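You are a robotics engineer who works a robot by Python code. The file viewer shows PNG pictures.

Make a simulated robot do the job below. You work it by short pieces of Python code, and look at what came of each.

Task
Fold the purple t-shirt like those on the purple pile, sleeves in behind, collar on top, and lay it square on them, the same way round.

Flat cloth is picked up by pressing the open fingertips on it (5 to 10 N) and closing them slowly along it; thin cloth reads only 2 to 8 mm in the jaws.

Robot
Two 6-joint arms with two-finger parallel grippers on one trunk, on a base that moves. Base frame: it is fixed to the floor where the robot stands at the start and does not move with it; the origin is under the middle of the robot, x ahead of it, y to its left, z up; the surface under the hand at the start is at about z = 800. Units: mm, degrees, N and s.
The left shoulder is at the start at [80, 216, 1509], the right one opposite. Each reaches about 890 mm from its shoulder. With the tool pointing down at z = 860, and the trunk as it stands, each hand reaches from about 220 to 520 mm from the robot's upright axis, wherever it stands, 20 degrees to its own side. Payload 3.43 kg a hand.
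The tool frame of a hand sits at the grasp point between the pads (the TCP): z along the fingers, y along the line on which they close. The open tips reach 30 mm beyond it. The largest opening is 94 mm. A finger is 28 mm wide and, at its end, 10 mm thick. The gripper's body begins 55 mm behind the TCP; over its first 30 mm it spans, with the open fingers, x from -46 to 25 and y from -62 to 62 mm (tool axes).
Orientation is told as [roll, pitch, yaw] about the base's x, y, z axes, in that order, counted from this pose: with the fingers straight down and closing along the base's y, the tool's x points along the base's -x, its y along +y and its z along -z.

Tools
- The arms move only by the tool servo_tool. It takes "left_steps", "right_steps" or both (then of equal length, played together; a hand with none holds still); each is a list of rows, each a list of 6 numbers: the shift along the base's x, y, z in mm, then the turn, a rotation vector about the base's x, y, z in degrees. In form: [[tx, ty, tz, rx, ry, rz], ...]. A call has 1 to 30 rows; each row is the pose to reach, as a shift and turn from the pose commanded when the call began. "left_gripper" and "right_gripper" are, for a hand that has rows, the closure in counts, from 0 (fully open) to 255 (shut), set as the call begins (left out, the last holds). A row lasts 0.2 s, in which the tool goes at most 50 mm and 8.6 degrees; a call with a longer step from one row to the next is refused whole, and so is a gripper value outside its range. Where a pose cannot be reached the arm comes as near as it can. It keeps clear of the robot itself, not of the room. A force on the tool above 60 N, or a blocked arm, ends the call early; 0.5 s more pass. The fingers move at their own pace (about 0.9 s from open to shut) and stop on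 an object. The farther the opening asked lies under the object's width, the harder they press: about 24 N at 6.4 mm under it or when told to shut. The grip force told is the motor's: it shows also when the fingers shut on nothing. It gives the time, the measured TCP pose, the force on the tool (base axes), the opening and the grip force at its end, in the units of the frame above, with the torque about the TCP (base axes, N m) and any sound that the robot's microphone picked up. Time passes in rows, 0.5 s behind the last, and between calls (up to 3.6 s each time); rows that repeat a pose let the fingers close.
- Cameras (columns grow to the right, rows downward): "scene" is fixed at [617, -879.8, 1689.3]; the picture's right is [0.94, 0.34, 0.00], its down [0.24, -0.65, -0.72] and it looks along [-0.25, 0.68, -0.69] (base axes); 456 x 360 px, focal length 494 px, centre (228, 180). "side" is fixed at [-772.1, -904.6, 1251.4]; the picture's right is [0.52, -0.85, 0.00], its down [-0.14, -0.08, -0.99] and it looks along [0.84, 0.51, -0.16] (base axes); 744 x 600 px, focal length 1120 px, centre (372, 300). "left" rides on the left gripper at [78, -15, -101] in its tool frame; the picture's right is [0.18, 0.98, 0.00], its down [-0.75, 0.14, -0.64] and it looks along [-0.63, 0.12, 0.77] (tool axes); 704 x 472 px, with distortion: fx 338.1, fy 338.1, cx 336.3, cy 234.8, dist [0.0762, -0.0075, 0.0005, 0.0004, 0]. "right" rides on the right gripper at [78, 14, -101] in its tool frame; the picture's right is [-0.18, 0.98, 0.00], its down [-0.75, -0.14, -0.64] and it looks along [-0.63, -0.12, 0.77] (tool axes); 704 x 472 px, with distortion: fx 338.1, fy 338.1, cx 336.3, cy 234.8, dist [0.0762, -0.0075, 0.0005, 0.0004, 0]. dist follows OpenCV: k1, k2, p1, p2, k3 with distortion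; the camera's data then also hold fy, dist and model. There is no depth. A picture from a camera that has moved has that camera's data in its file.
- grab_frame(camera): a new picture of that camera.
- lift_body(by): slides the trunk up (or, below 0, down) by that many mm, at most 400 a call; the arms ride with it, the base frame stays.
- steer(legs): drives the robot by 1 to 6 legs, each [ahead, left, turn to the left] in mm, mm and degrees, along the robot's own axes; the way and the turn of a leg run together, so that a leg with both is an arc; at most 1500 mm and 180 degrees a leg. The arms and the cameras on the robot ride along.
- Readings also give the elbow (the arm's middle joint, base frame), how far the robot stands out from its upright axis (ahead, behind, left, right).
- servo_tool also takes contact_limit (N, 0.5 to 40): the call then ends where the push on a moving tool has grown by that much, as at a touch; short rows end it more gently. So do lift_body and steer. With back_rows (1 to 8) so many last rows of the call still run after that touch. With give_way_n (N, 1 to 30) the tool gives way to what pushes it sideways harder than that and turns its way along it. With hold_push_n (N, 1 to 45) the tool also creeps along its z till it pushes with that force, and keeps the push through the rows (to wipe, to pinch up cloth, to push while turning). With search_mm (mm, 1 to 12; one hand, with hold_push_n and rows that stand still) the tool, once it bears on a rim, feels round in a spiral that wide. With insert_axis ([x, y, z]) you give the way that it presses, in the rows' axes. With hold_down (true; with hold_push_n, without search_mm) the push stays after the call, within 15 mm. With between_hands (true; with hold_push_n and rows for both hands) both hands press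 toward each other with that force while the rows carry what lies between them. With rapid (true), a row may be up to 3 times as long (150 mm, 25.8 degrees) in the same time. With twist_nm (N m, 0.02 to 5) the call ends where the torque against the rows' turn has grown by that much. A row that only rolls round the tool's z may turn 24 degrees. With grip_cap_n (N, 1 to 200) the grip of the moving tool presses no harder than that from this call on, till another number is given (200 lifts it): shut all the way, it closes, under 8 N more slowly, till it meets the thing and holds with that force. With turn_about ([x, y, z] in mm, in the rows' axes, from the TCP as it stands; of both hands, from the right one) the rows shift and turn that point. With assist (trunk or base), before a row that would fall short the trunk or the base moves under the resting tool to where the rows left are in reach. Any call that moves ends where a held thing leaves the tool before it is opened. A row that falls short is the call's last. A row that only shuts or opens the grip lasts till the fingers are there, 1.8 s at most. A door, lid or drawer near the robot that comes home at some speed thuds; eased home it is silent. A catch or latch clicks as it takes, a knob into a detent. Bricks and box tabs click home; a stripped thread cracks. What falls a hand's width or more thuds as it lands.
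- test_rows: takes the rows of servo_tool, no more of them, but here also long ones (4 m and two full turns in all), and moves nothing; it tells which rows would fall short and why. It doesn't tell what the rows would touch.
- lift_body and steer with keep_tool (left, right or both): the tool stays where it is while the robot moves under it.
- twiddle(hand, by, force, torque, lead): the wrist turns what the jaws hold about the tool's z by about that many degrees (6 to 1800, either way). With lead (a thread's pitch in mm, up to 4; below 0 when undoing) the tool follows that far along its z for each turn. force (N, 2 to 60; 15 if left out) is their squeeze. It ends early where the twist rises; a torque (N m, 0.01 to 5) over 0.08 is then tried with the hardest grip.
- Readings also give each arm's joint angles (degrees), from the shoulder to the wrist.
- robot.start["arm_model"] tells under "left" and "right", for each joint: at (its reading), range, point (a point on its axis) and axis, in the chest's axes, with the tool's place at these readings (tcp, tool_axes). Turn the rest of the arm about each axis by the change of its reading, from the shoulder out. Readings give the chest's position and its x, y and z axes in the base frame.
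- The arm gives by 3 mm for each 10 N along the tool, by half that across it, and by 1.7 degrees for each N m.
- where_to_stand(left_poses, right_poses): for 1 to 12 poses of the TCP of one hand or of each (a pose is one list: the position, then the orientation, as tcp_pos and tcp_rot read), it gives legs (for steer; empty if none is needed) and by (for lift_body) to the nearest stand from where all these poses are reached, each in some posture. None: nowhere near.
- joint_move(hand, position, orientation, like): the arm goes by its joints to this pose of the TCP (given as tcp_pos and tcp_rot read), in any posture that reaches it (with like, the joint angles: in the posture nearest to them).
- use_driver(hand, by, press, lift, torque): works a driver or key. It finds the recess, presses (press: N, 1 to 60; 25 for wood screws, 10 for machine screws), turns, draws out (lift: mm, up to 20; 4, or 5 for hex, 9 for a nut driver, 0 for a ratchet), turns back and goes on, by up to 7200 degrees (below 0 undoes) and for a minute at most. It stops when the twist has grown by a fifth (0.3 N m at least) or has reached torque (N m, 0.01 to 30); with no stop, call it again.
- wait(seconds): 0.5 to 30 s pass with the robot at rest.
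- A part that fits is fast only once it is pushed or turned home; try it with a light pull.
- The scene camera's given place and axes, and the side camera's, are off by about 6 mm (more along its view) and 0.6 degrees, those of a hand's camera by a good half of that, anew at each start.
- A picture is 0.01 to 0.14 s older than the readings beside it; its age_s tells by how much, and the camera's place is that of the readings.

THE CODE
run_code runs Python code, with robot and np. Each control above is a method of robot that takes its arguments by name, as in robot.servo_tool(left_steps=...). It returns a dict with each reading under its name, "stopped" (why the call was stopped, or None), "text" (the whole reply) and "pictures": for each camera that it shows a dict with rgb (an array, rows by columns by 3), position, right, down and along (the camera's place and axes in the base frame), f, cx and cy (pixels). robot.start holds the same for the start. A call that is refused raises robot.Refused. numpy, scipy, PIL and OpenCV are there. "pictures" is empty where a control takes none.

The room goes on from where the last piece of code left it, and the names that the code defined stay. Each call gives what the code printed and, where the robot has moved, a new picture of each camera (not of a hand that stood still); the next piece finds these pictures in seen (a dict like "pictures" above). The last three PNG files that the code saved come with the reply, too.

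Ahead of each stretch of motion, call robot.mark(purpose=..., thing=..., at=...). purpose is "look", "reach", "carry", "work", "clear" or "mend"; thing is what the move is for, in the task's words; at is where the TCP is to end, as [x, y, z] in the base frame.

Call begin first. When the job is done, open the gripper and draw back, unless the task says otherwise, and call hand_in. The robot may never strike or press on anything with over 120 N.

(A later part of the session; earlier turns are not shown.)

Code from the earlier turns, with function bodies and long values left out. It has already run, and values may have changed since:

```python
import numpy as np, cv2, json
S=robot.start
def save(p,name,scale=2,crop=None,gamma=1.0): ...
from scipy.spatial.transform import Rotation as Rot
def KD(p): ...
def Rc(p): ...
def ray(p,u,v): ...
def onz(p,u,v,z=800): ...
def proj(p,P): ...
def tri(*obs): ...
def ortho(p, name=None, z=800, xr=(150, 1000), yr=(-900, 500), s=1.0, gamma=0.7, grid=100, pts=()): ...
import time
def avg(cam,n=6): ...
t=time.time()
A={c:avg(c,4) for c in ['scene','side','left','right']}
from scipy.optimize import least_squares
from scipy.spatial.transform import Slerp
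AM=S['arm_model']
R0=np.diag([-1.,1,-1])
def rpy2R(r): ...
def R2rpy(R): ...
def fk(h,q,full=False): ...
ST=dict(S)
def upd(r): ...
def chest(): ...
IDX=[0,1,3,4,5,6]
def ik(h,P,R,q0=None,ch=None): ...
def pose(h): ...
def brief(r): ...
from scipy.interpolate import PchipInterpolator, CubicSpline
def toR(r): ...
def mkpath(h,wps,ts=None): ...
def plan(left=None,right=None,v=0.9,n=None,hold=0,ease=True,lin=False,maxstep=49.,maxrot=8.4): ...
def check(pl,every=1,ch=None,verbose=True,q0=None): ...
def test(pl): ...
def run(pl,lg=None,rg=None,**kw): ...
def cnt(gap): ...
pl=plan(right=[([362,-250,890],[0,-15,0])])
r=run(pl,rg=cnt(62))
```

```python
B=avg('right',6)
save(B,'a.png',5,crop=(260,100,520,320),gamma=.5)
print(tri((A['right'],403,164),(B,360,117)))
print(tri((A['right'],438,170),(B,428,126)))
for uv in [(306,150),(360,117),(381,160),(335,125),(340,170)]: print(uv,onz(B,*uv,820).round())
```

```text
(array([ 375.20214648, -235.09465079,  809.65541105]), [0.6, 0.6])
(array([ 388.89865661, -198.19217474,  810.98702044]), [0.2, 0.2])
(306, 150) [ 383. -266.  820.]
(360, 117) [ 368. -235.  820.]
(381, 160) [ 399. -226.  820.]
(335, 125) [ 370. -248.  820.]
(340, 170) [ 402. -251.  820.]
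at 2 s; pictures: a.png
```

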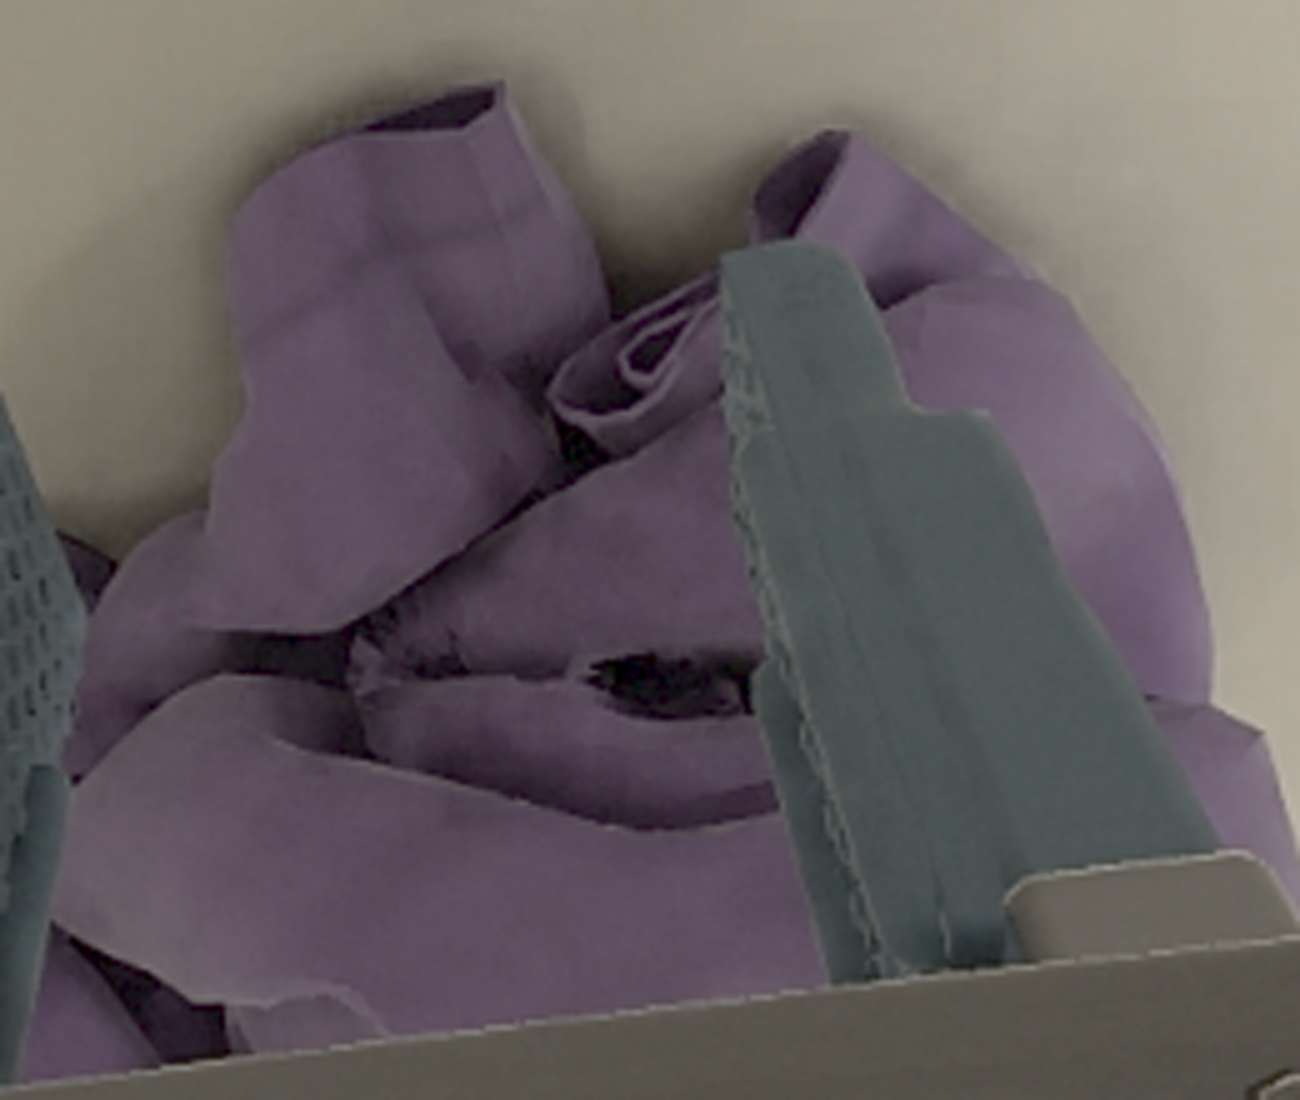

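```python
pl=plan(right=[([370,-253,850],[0,-15,0])],n=2)
r=run(pl)
pl=plan(right=[([374,-253,822],[0,-15,0])],n=7,ease=False)
r=run(pl,contact_limit=6)
```

```text
t 2.6 stopped: None
  left [505.8, -10.0, 1048.0] [0.0, 0.1, 0.0] F [-0.3, -0.2, 0.2] gap 94.0 gf 0.0 q [-27.9, 21.8, 0.0, 87.0, 0.0, -108.9, 27.9]
  right [370.3, -253.1, 849.4] [0.0, -15.1, -0.1] F [-1.6, -1.5, -0.4] gap 62.0 gf 0.2 q [9.0, -15.8, 0.0, 93.9, 2.6, -63.1, -9.8]
  chest [0.6, -0.2, 1508.4] [0.5, 4.6, -0.1]
  wall 1.4
t 4.4 stopped: stopped in row 6 (right hand): the force on the tool changed by as much as was asked; the commanded pose now lies on the row's line, as far along as the tool got
  left [505.7, -9.9, 1048.0] [0.0, 0.1, 0.0] F [-0.5, 0.0, -0.4] gap 94.0 gf 0.1 q [-27.9, 21.8, 0.0, 87.0, 0.0, -108.9, 27.9]
  right [372.6, -253.2, 832.9] [0.0, -15.0, -0.1] F [-1.2, -2.1, -0.1] gap 62.0 gf 0.1 q [8.9, -14.6, 0.0, 89.7, 2.6, -60.3, -9.9]
  chest [0.5, -0.1, 1508.4] [0.6, 4.6, -0.1]
  wall 18.2
at 4 s; pictures: scene, right, side
```

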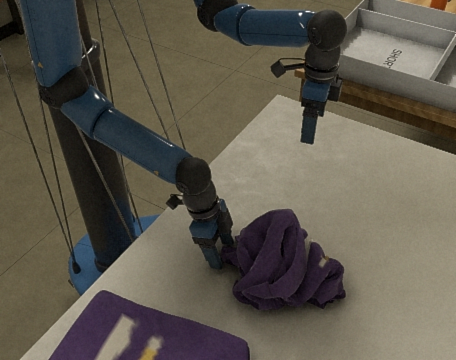

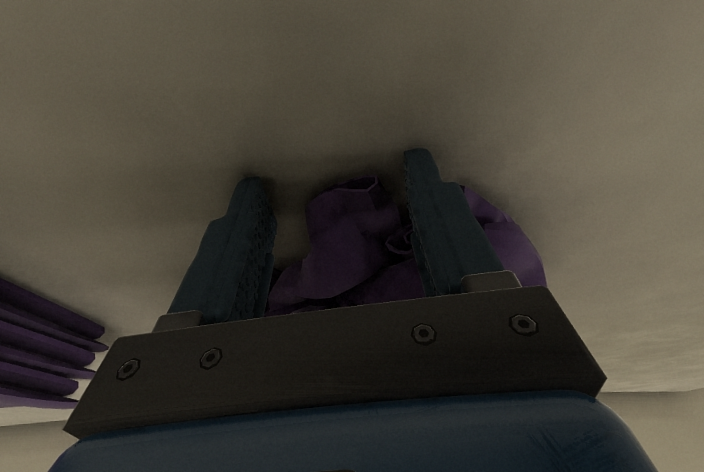

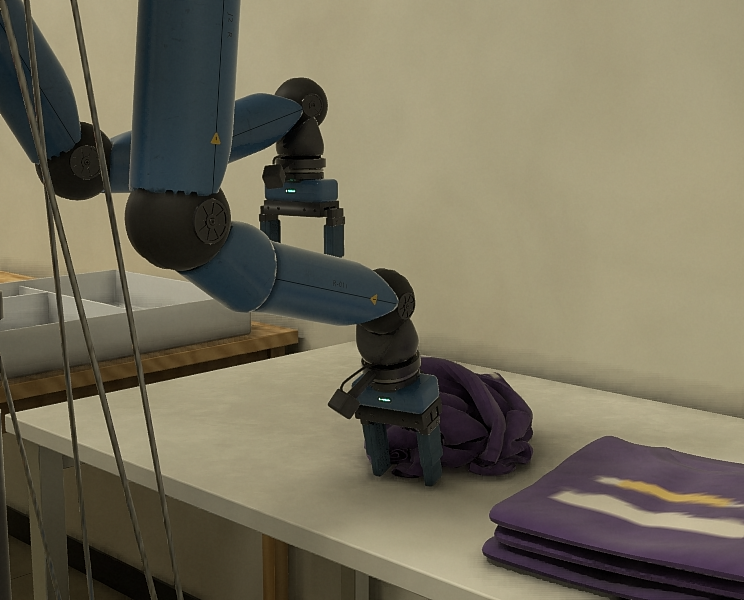

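```python
def still(h,n): return {h+'_steps':[[0,0,0,0,0,0]]*n}
r=run(still('right',5),rg=255)
pl=plan(right=[([400,-230,1000],[0,-20,0]),([500,-170,1250],[0,-45,0]),([560,-150,1500],[0,-75,5]),([560,-150,1720],[0,-92,5])],
        left=[([440,100,1070],[0,-15,-10]),([380,200,1100],[0,-35,-30]),([360,230,1130],[0,-50,-42]),([350,230,1150],[0,-60,-50])]); check(pl); test(pl)
```

```text
t 10.3 stopped: None
  left [505.5, -9.8, 1048.1] [0.0, 0.1, 0.0] F [-0.4, -0.2, -0.3] gap 94.0 gf 0.1 q [-27.9, 21.9, 0.0, 87.0, 0.0, -108.9, 27.9]
  right [372.7, -252.6, 832.9] [0.0, -15.0, 0.4] F [-1.5, -0.9, -0.2] gap 6.0 gf 3.5 q [8.9, -14.5, 0.0, 89.6, 2.8, -60.3, -10.3]
  chest [0.2, -0.0, 1508.4] [0.5, 4.6, -0.1]
  wall 107.3
left rows 22 max err 0.0 at 0 qend [  44.   -19.8    0.   134.2   63.5 -105.1  -70.3] max dq 9.0
right rows 22 max err 0.0 at 0 qend [  -9.8   66.9    0.   132.    -5.  -106.8   -1.6] max dq 9.0
left hand would fall short: row 14, 15, 16, 17, 18, 19, 20, 21, 22 (row 14: the arm would meet the robot's body; short by 10.0 mm and 4.0 degrees; the last pose is in reach with the trunk moved by -450.0 mm; with assist the robot looks for a place from which the rows are in reach)
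at 10 s; pictures: scene, right, side
```

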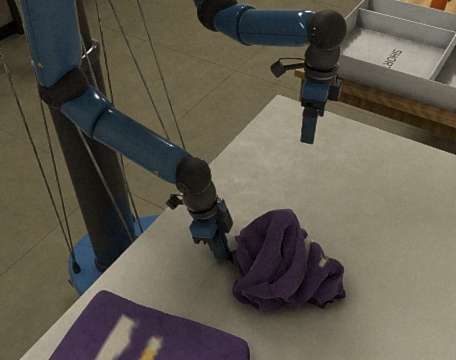

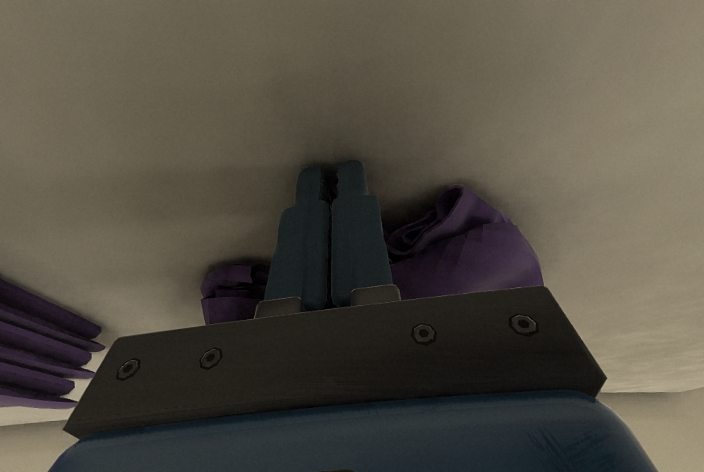

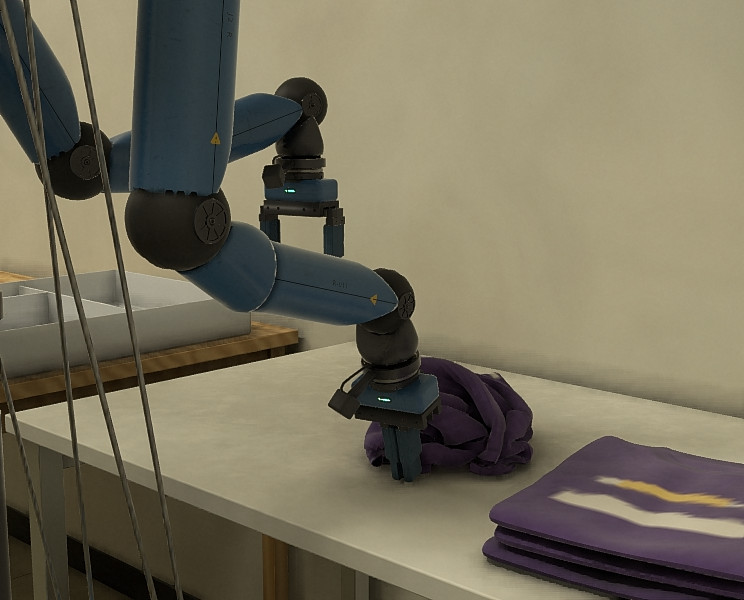

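```python
pl=plan(right=[([385,-240,950],[0,-18,0]),([490,-170,1250],[0,-45,0]),([560,-150,1500],[0,-75,5]),([560,-150,1720],[0,-92,5])],
        left=[([500,70,1065],[0,-12,-8]),([480,180,1100],[0,-35,-28]),([465,215,1130],[0,-50,-42]),([460,220,1150],[0,-60,-52])],v=.8); check(pl); t=test(pl)
if 'short' not in t['text']:
    robot.mark(purpose='work',thing='purple t-shirt',at=[560,-150,1720])
    r=run(pl)
```

```text
left rows 25 max err 0.0 at 0 qend [ 28.1  -4.9   0.  121.3  58.9 -95.1 -62.4] max dq 6.0
right rows 25 max err 0.0 at 0 qend [  -9.8   66.9    0.   132.    -5.  -106.8   -1.6] max dq 8.0
every row is in reach
t 15.8 stopped: None
  left [460.1, 219.6, 1149.9] [-0.3, -60.0, -51.8] F [2.9, 1.3, -2.2] gap 94.0 gf 0.0 q [28.0, -4.9, 0.0, 121.4, 59.0, -95.1, -62.2]
  right [560.0, -150.6, 1720.1] [168.5, -88.3, -163.4] F [-6.1, -2.9, -7.6] gap 5.5 gf 2.8 q [-9.6, 67.2, 0.0, 131.9, -4.7, -107.4, -1.2]
  chest [0.5, -0.0, 1508.4] [0.5, 4.6, -0.1]
  wall 78.4
at 16 s; pictures: scene, right, left, side
```

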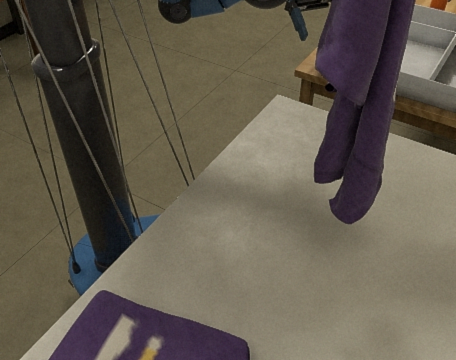

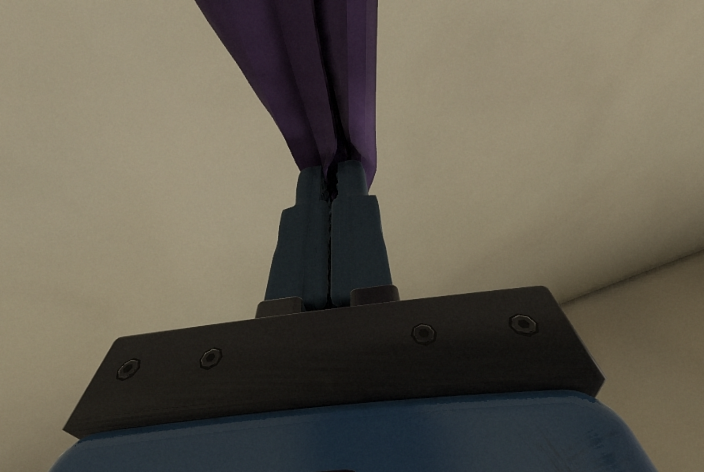

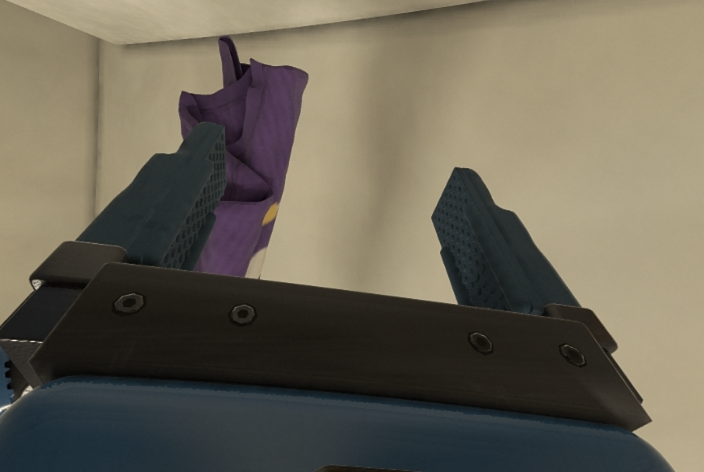

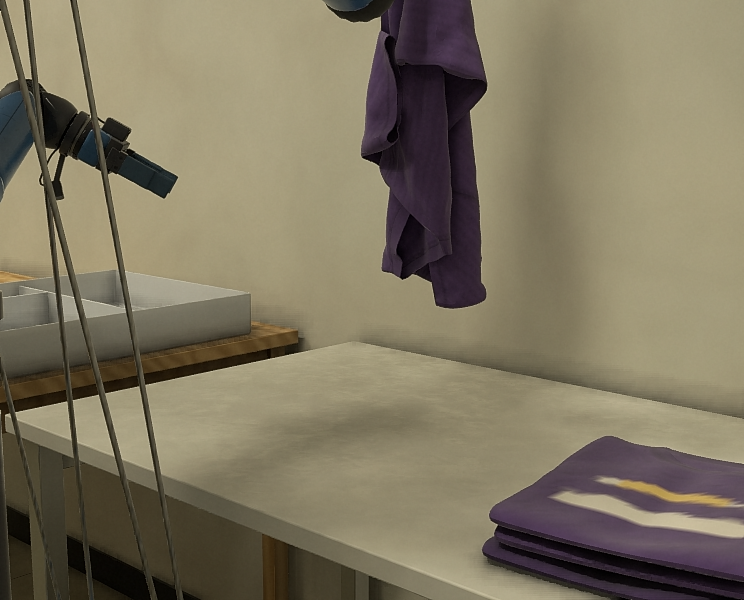

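```python
A={c:avg(c,4) for c in ['scene','side','left','right']}
save(A['side'],'a.png',4,crop=(330,0,520,320),gamma=.55)
save(A['left'],'b.png',5,crop=(150,20,330,290),gamma=.6)
save(A['scene'],'c.png',5,crop=(280,0,440,240),gamma=.55)
print(robot.grab_frame(camera='side')['text'])
```

```text
taken
at 21 s; pictures: a.png, b.png, c.png
```

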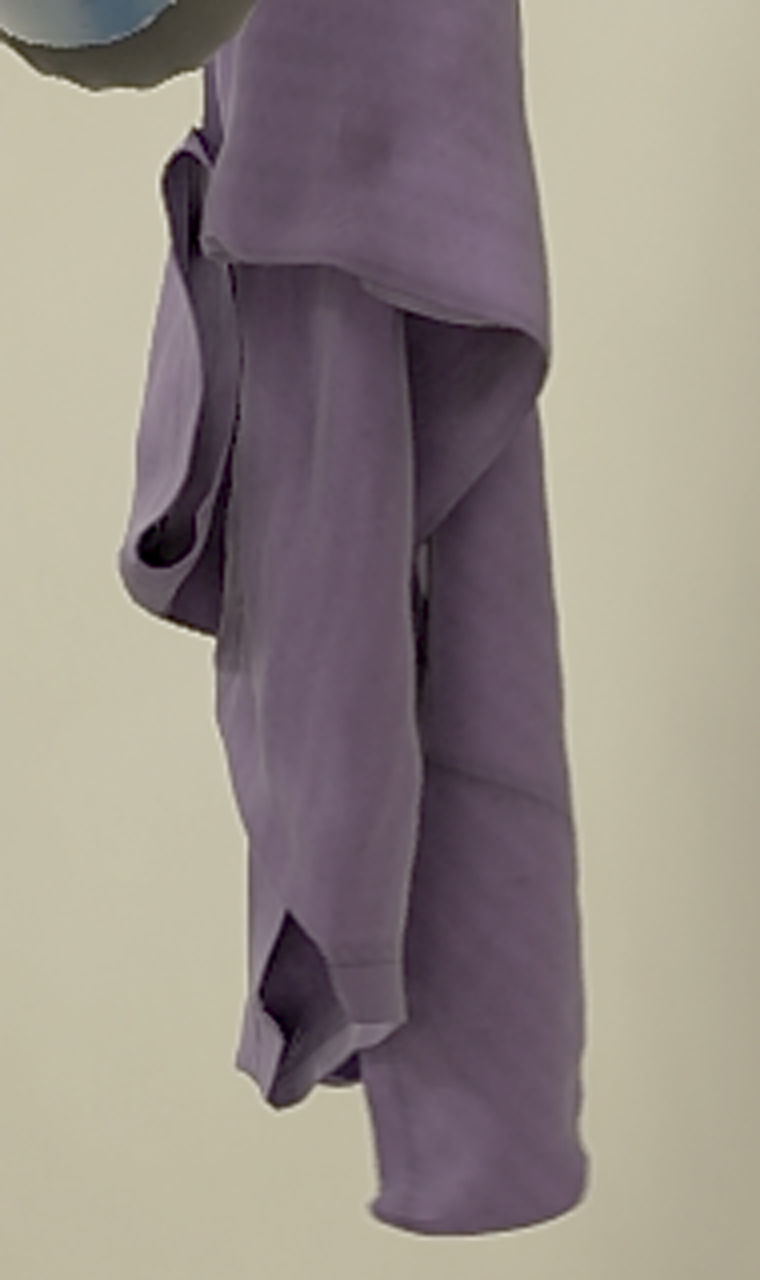

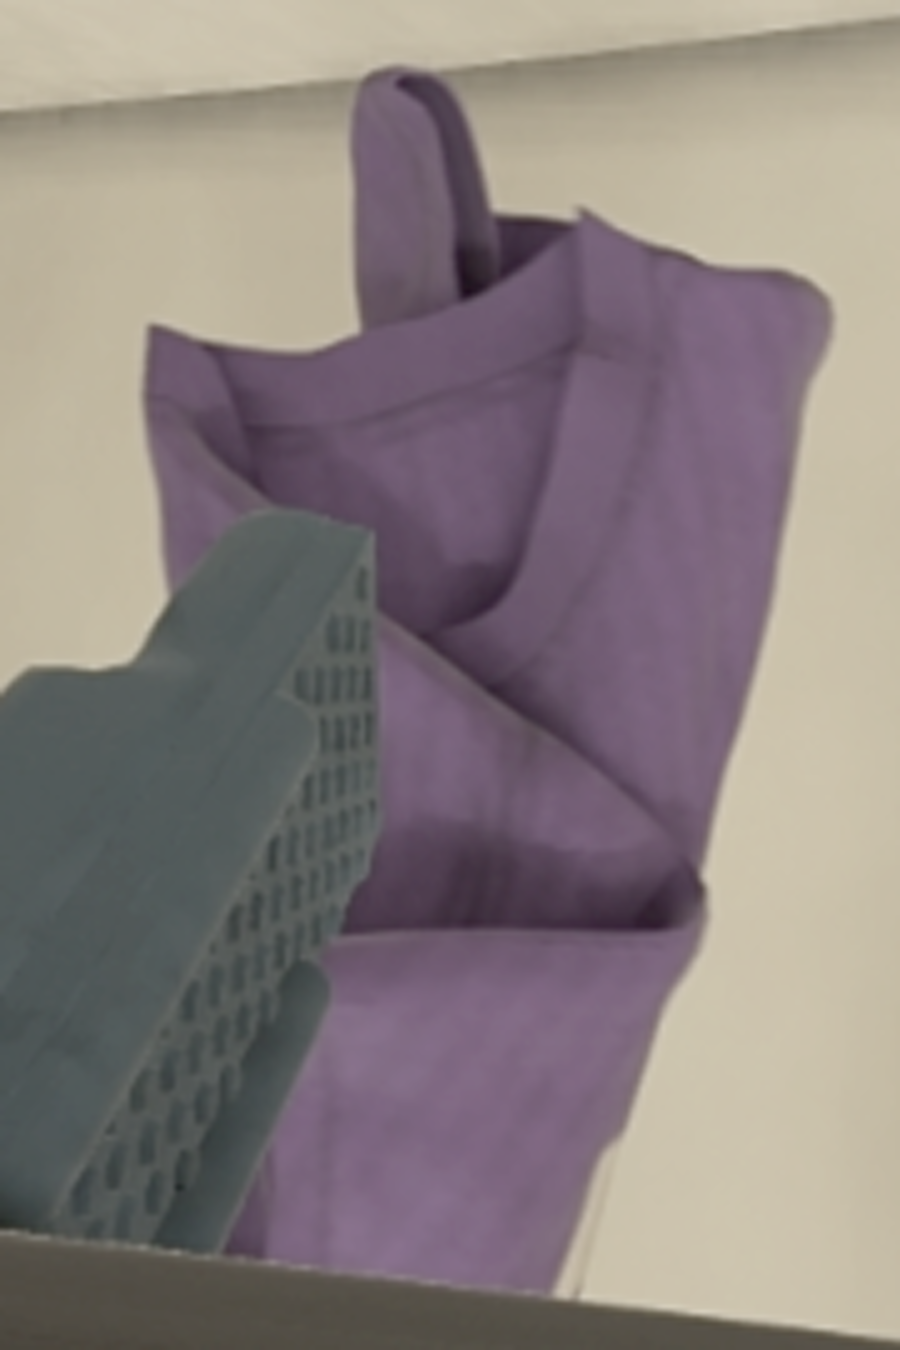

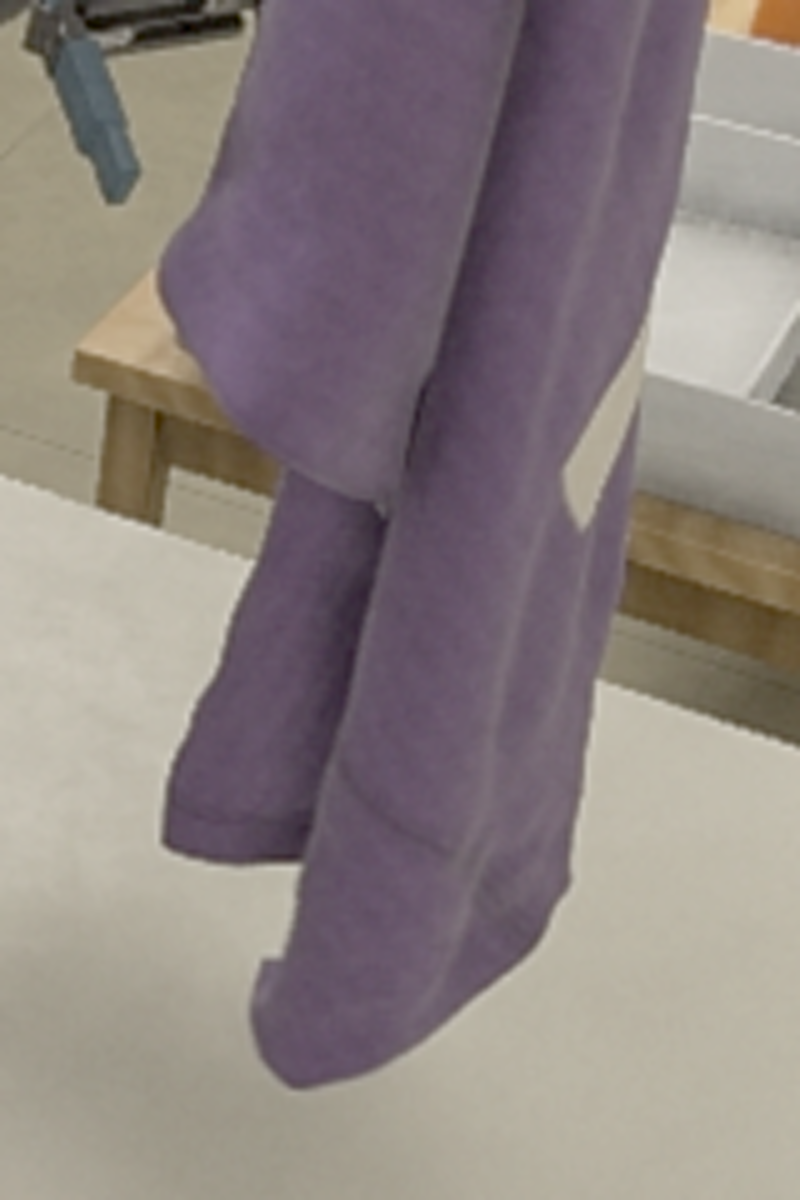

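```python
sc=lambda u,v:(A['scene'],280+u/5,v/5); sd=lambda u,v:(A['side'],330+u/4,v/4); lf=lambda u,v:(A['left'],150+u/5,20+v/5)
for a,b in [(sc(160,280),sd(205,238)),(sc(385,510),sd(548,370)),(sc(385,510),sd(420,545)),(sc(160,280),sd(125,570)),(sc(262,960),sd(372,1205)),(sc(165,845),sd(405,1020))]:
    print(tri(a,b))
print('collar',tri(lf(150,325),sd(240,1065)),tri(lf(150,325),sd(280,1105)),tri(lf(585,210),sd(280,1105)),tri(lf(395,70),sd(450,1232)))
print('S1',tri(lf(700,890),sd(125,570)),tri(lf(350,610),sd(125,570)))
save(A['side'],'a.png',8,crop=(355,0,500,170),gamma=.5)
save(A['scene'],'b.png',10,crop=(300,0,420,120),gamma=.5)
save(A['right'],'c.png',4,crop=(180,0,420,230),gamma=.5)
```

```text
(array([ 495.18673818, -159.68686947, 1304.7830573 ]), [23.9, 23.9])
(array([ 585.65620951, -232.67113132, 1273.35463369]), [13.5, 13.5])
(array([ 586.13851848, -177.60411328, 1224.16726954]), [2.7, 2.7])
(array([ 494.89353174, -105.52078123, 1231.40580845]), [14.7, 14.7])
(array([ 576.66164925, -165.2092221 ,  998.47222341]), [1.2, 1.2])
(array([ 536.28290738, -197.30870062, 1071.44222266]), [1.5, 1.5])
collar (array([ 523.92489079, -142.34972966, 1054.7941731 ]), [2.0, 2.0]) (array([ 527.8621601 , -156.91633296, 1047.04058043]), [7.4, 7.4]) (array([ 612.83912471, -103.31760334, 1015.50321783]), [10.3, 10.3]) (array([ 597.06325175, -180.74331453,  978.1771192 ]), [10.4, 10.4])
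S1 (array([ 625.41480359,  -35.32264553, 1190.84241296]), [24.8, 24.8]) (array([ 549.83135448,  -77.32539737, 1166.01280026]), [51.5, 51.5])
at 21 s; pictures: a.png, b.png, c.png
```

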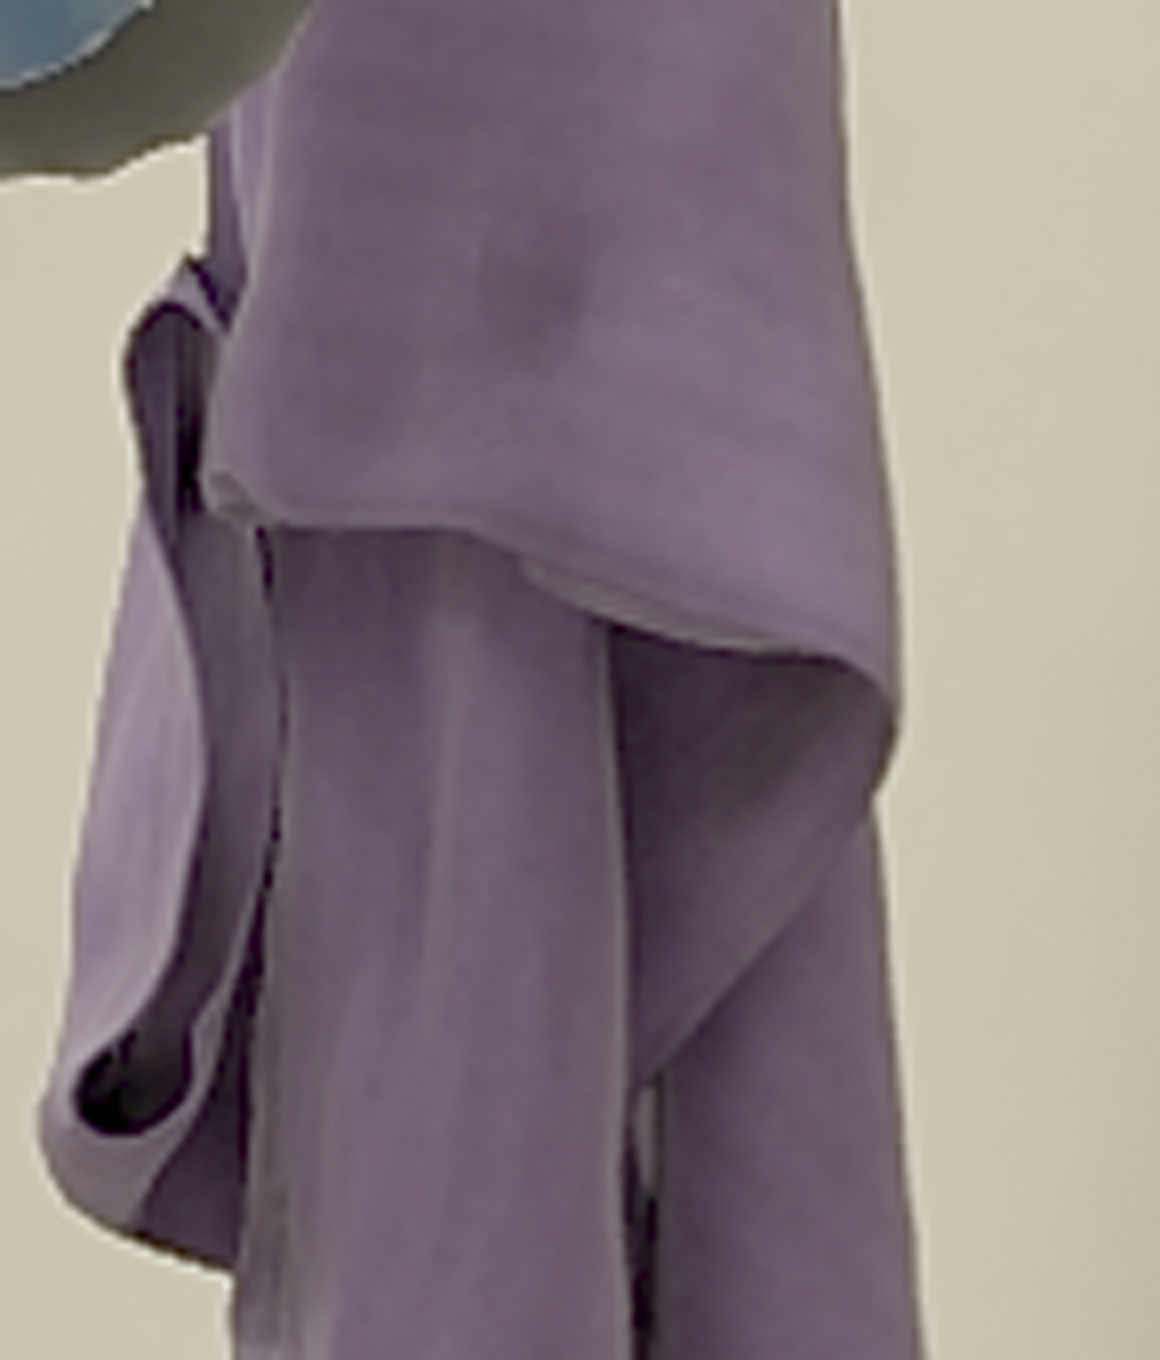

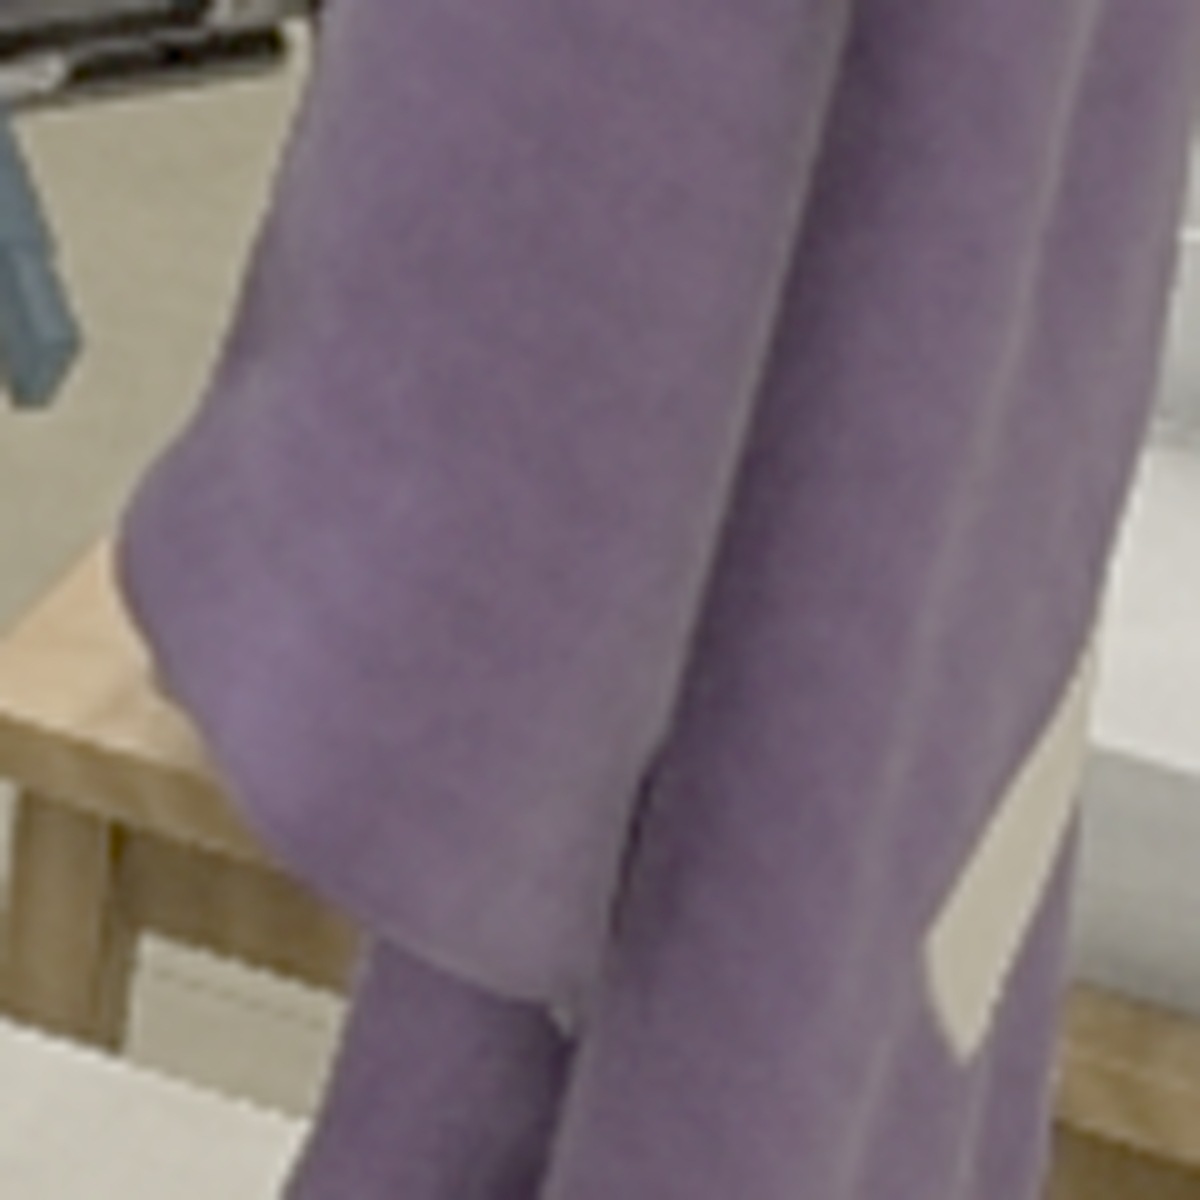

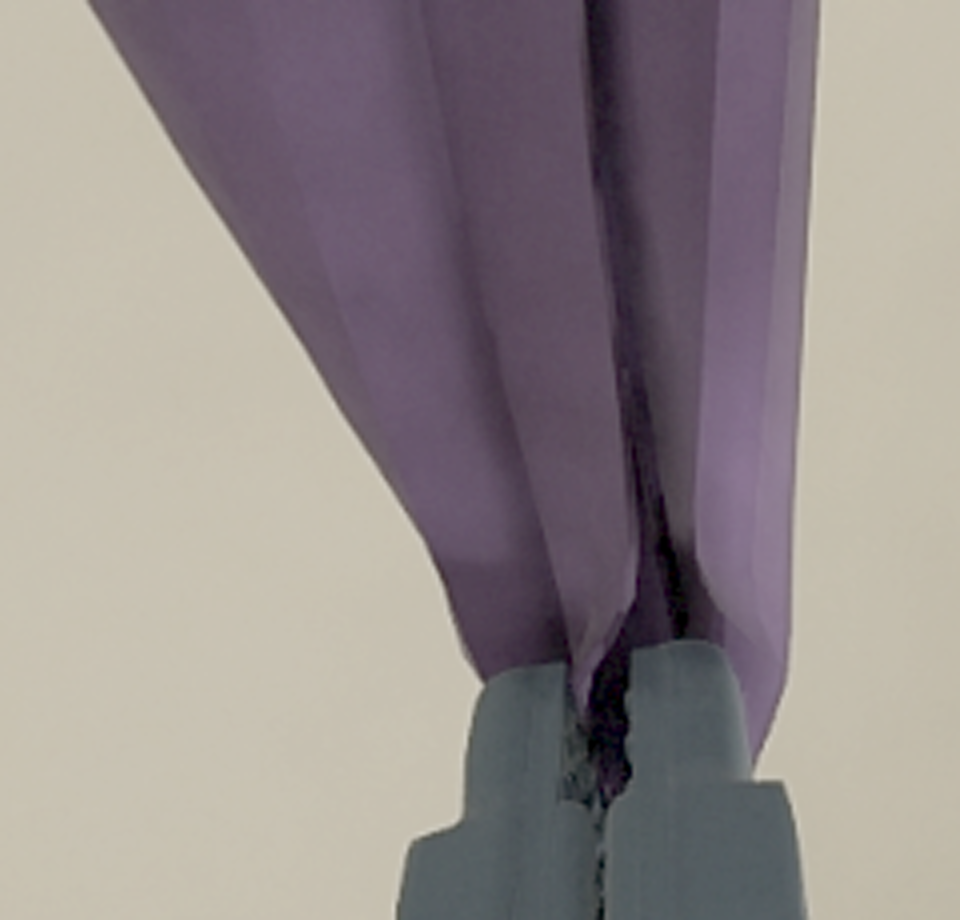

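```python
pl=plan(right=[([680,-130,1720],[0,-92,5])],left=[([490,-20,1290],[0,-72,-30])],n=11); check(pl); t=test(pl)
if 'short' not in t['text']:
    robot.mark(purpose='reach',thing='purple t-shirt hem corner',at=[620,-130,1290])
    r=run(pl)
```

```text
left rows 11 max err 0.0 at 0 qend [-2.980e+01 -4.000e-01  0.000e+00  1.375e+02  2.000e-01 -6.510e+01
 -1.000e-01] max dq 9.0
right rows 11 max err 0.0 at 0 qend [ -9.7  66.5   0.  110.4  -4.7 -84.9   0.3] max dq 3.0
every row is in reach
t 25.3 stopped: None
  left [490.0, -19.5, 1290.1] [0.4, -71.8, -30.1] F [3.8, 2.1, -1.5] gap 94.0 gf 0.1 q [-30.0, -0.3, 0.0, 137.6, -0.4, -65.5, 0.1]
  right [679.6, -129.2, 1720.7] [-179.8, -87.9, -175.1] F [-6.5, -1.0, -7.1] gap 5.5 gf 2.6 q [-9.8, 66.5, 0.0, 110.5, -4.7, -84.9, 0.2]
  chest [0.6, -0.0, 1508.4] [0.5, 4.6, -0.1]
  wall 38.0
at 25 s; pictures: scene, right, left, side
```

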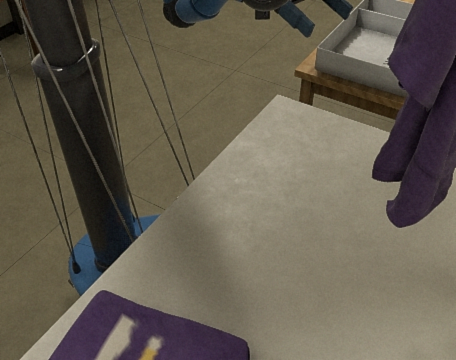

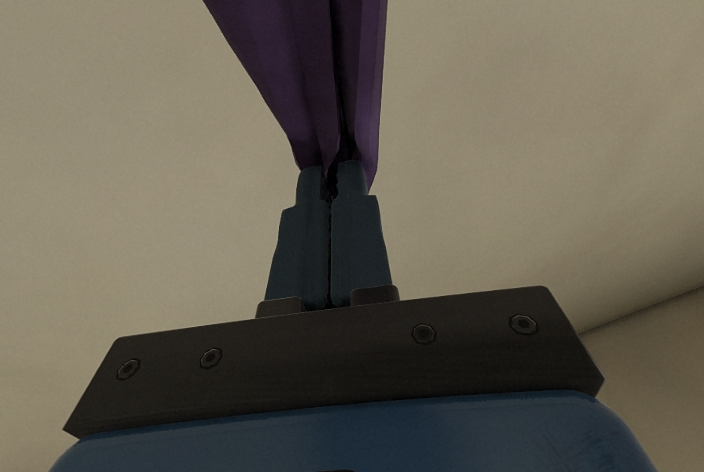

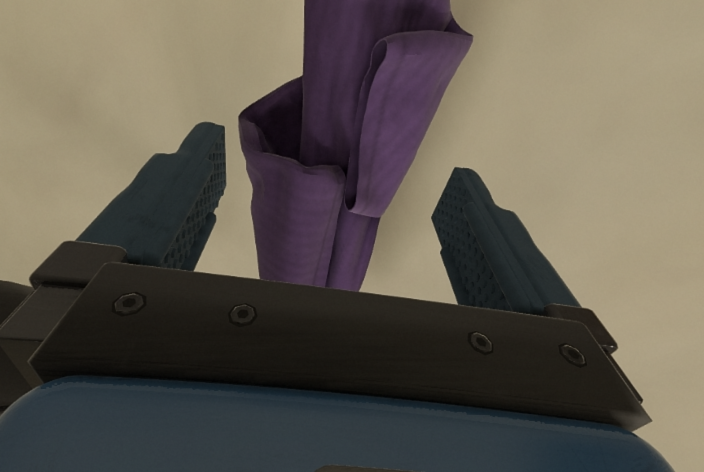

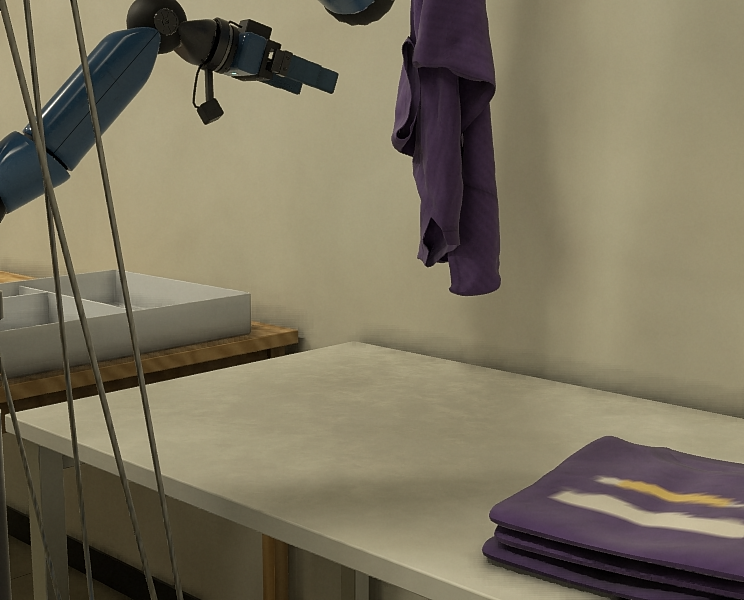

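```python
np.set_printoptions(suppress=True,precision=1)
def look(cams,n=4):
    for c in cams: robot.grab_frame(camera=c)
    return {c:avg(c,n) for c in cams}
A=look(['scene','side','left'])
save(A['left'],'a.png',4,crop=(220,0,490,300),gamma=.6)
save(A['side'],'b.png',8,crop=(380,0,510,170),gamma=.5)
save(A['scene'],'c.png',8,crop=(360,0,456,130),gamma=.5)
```

```text
at 26 s; pictures: a.png, b.png, c.png
```

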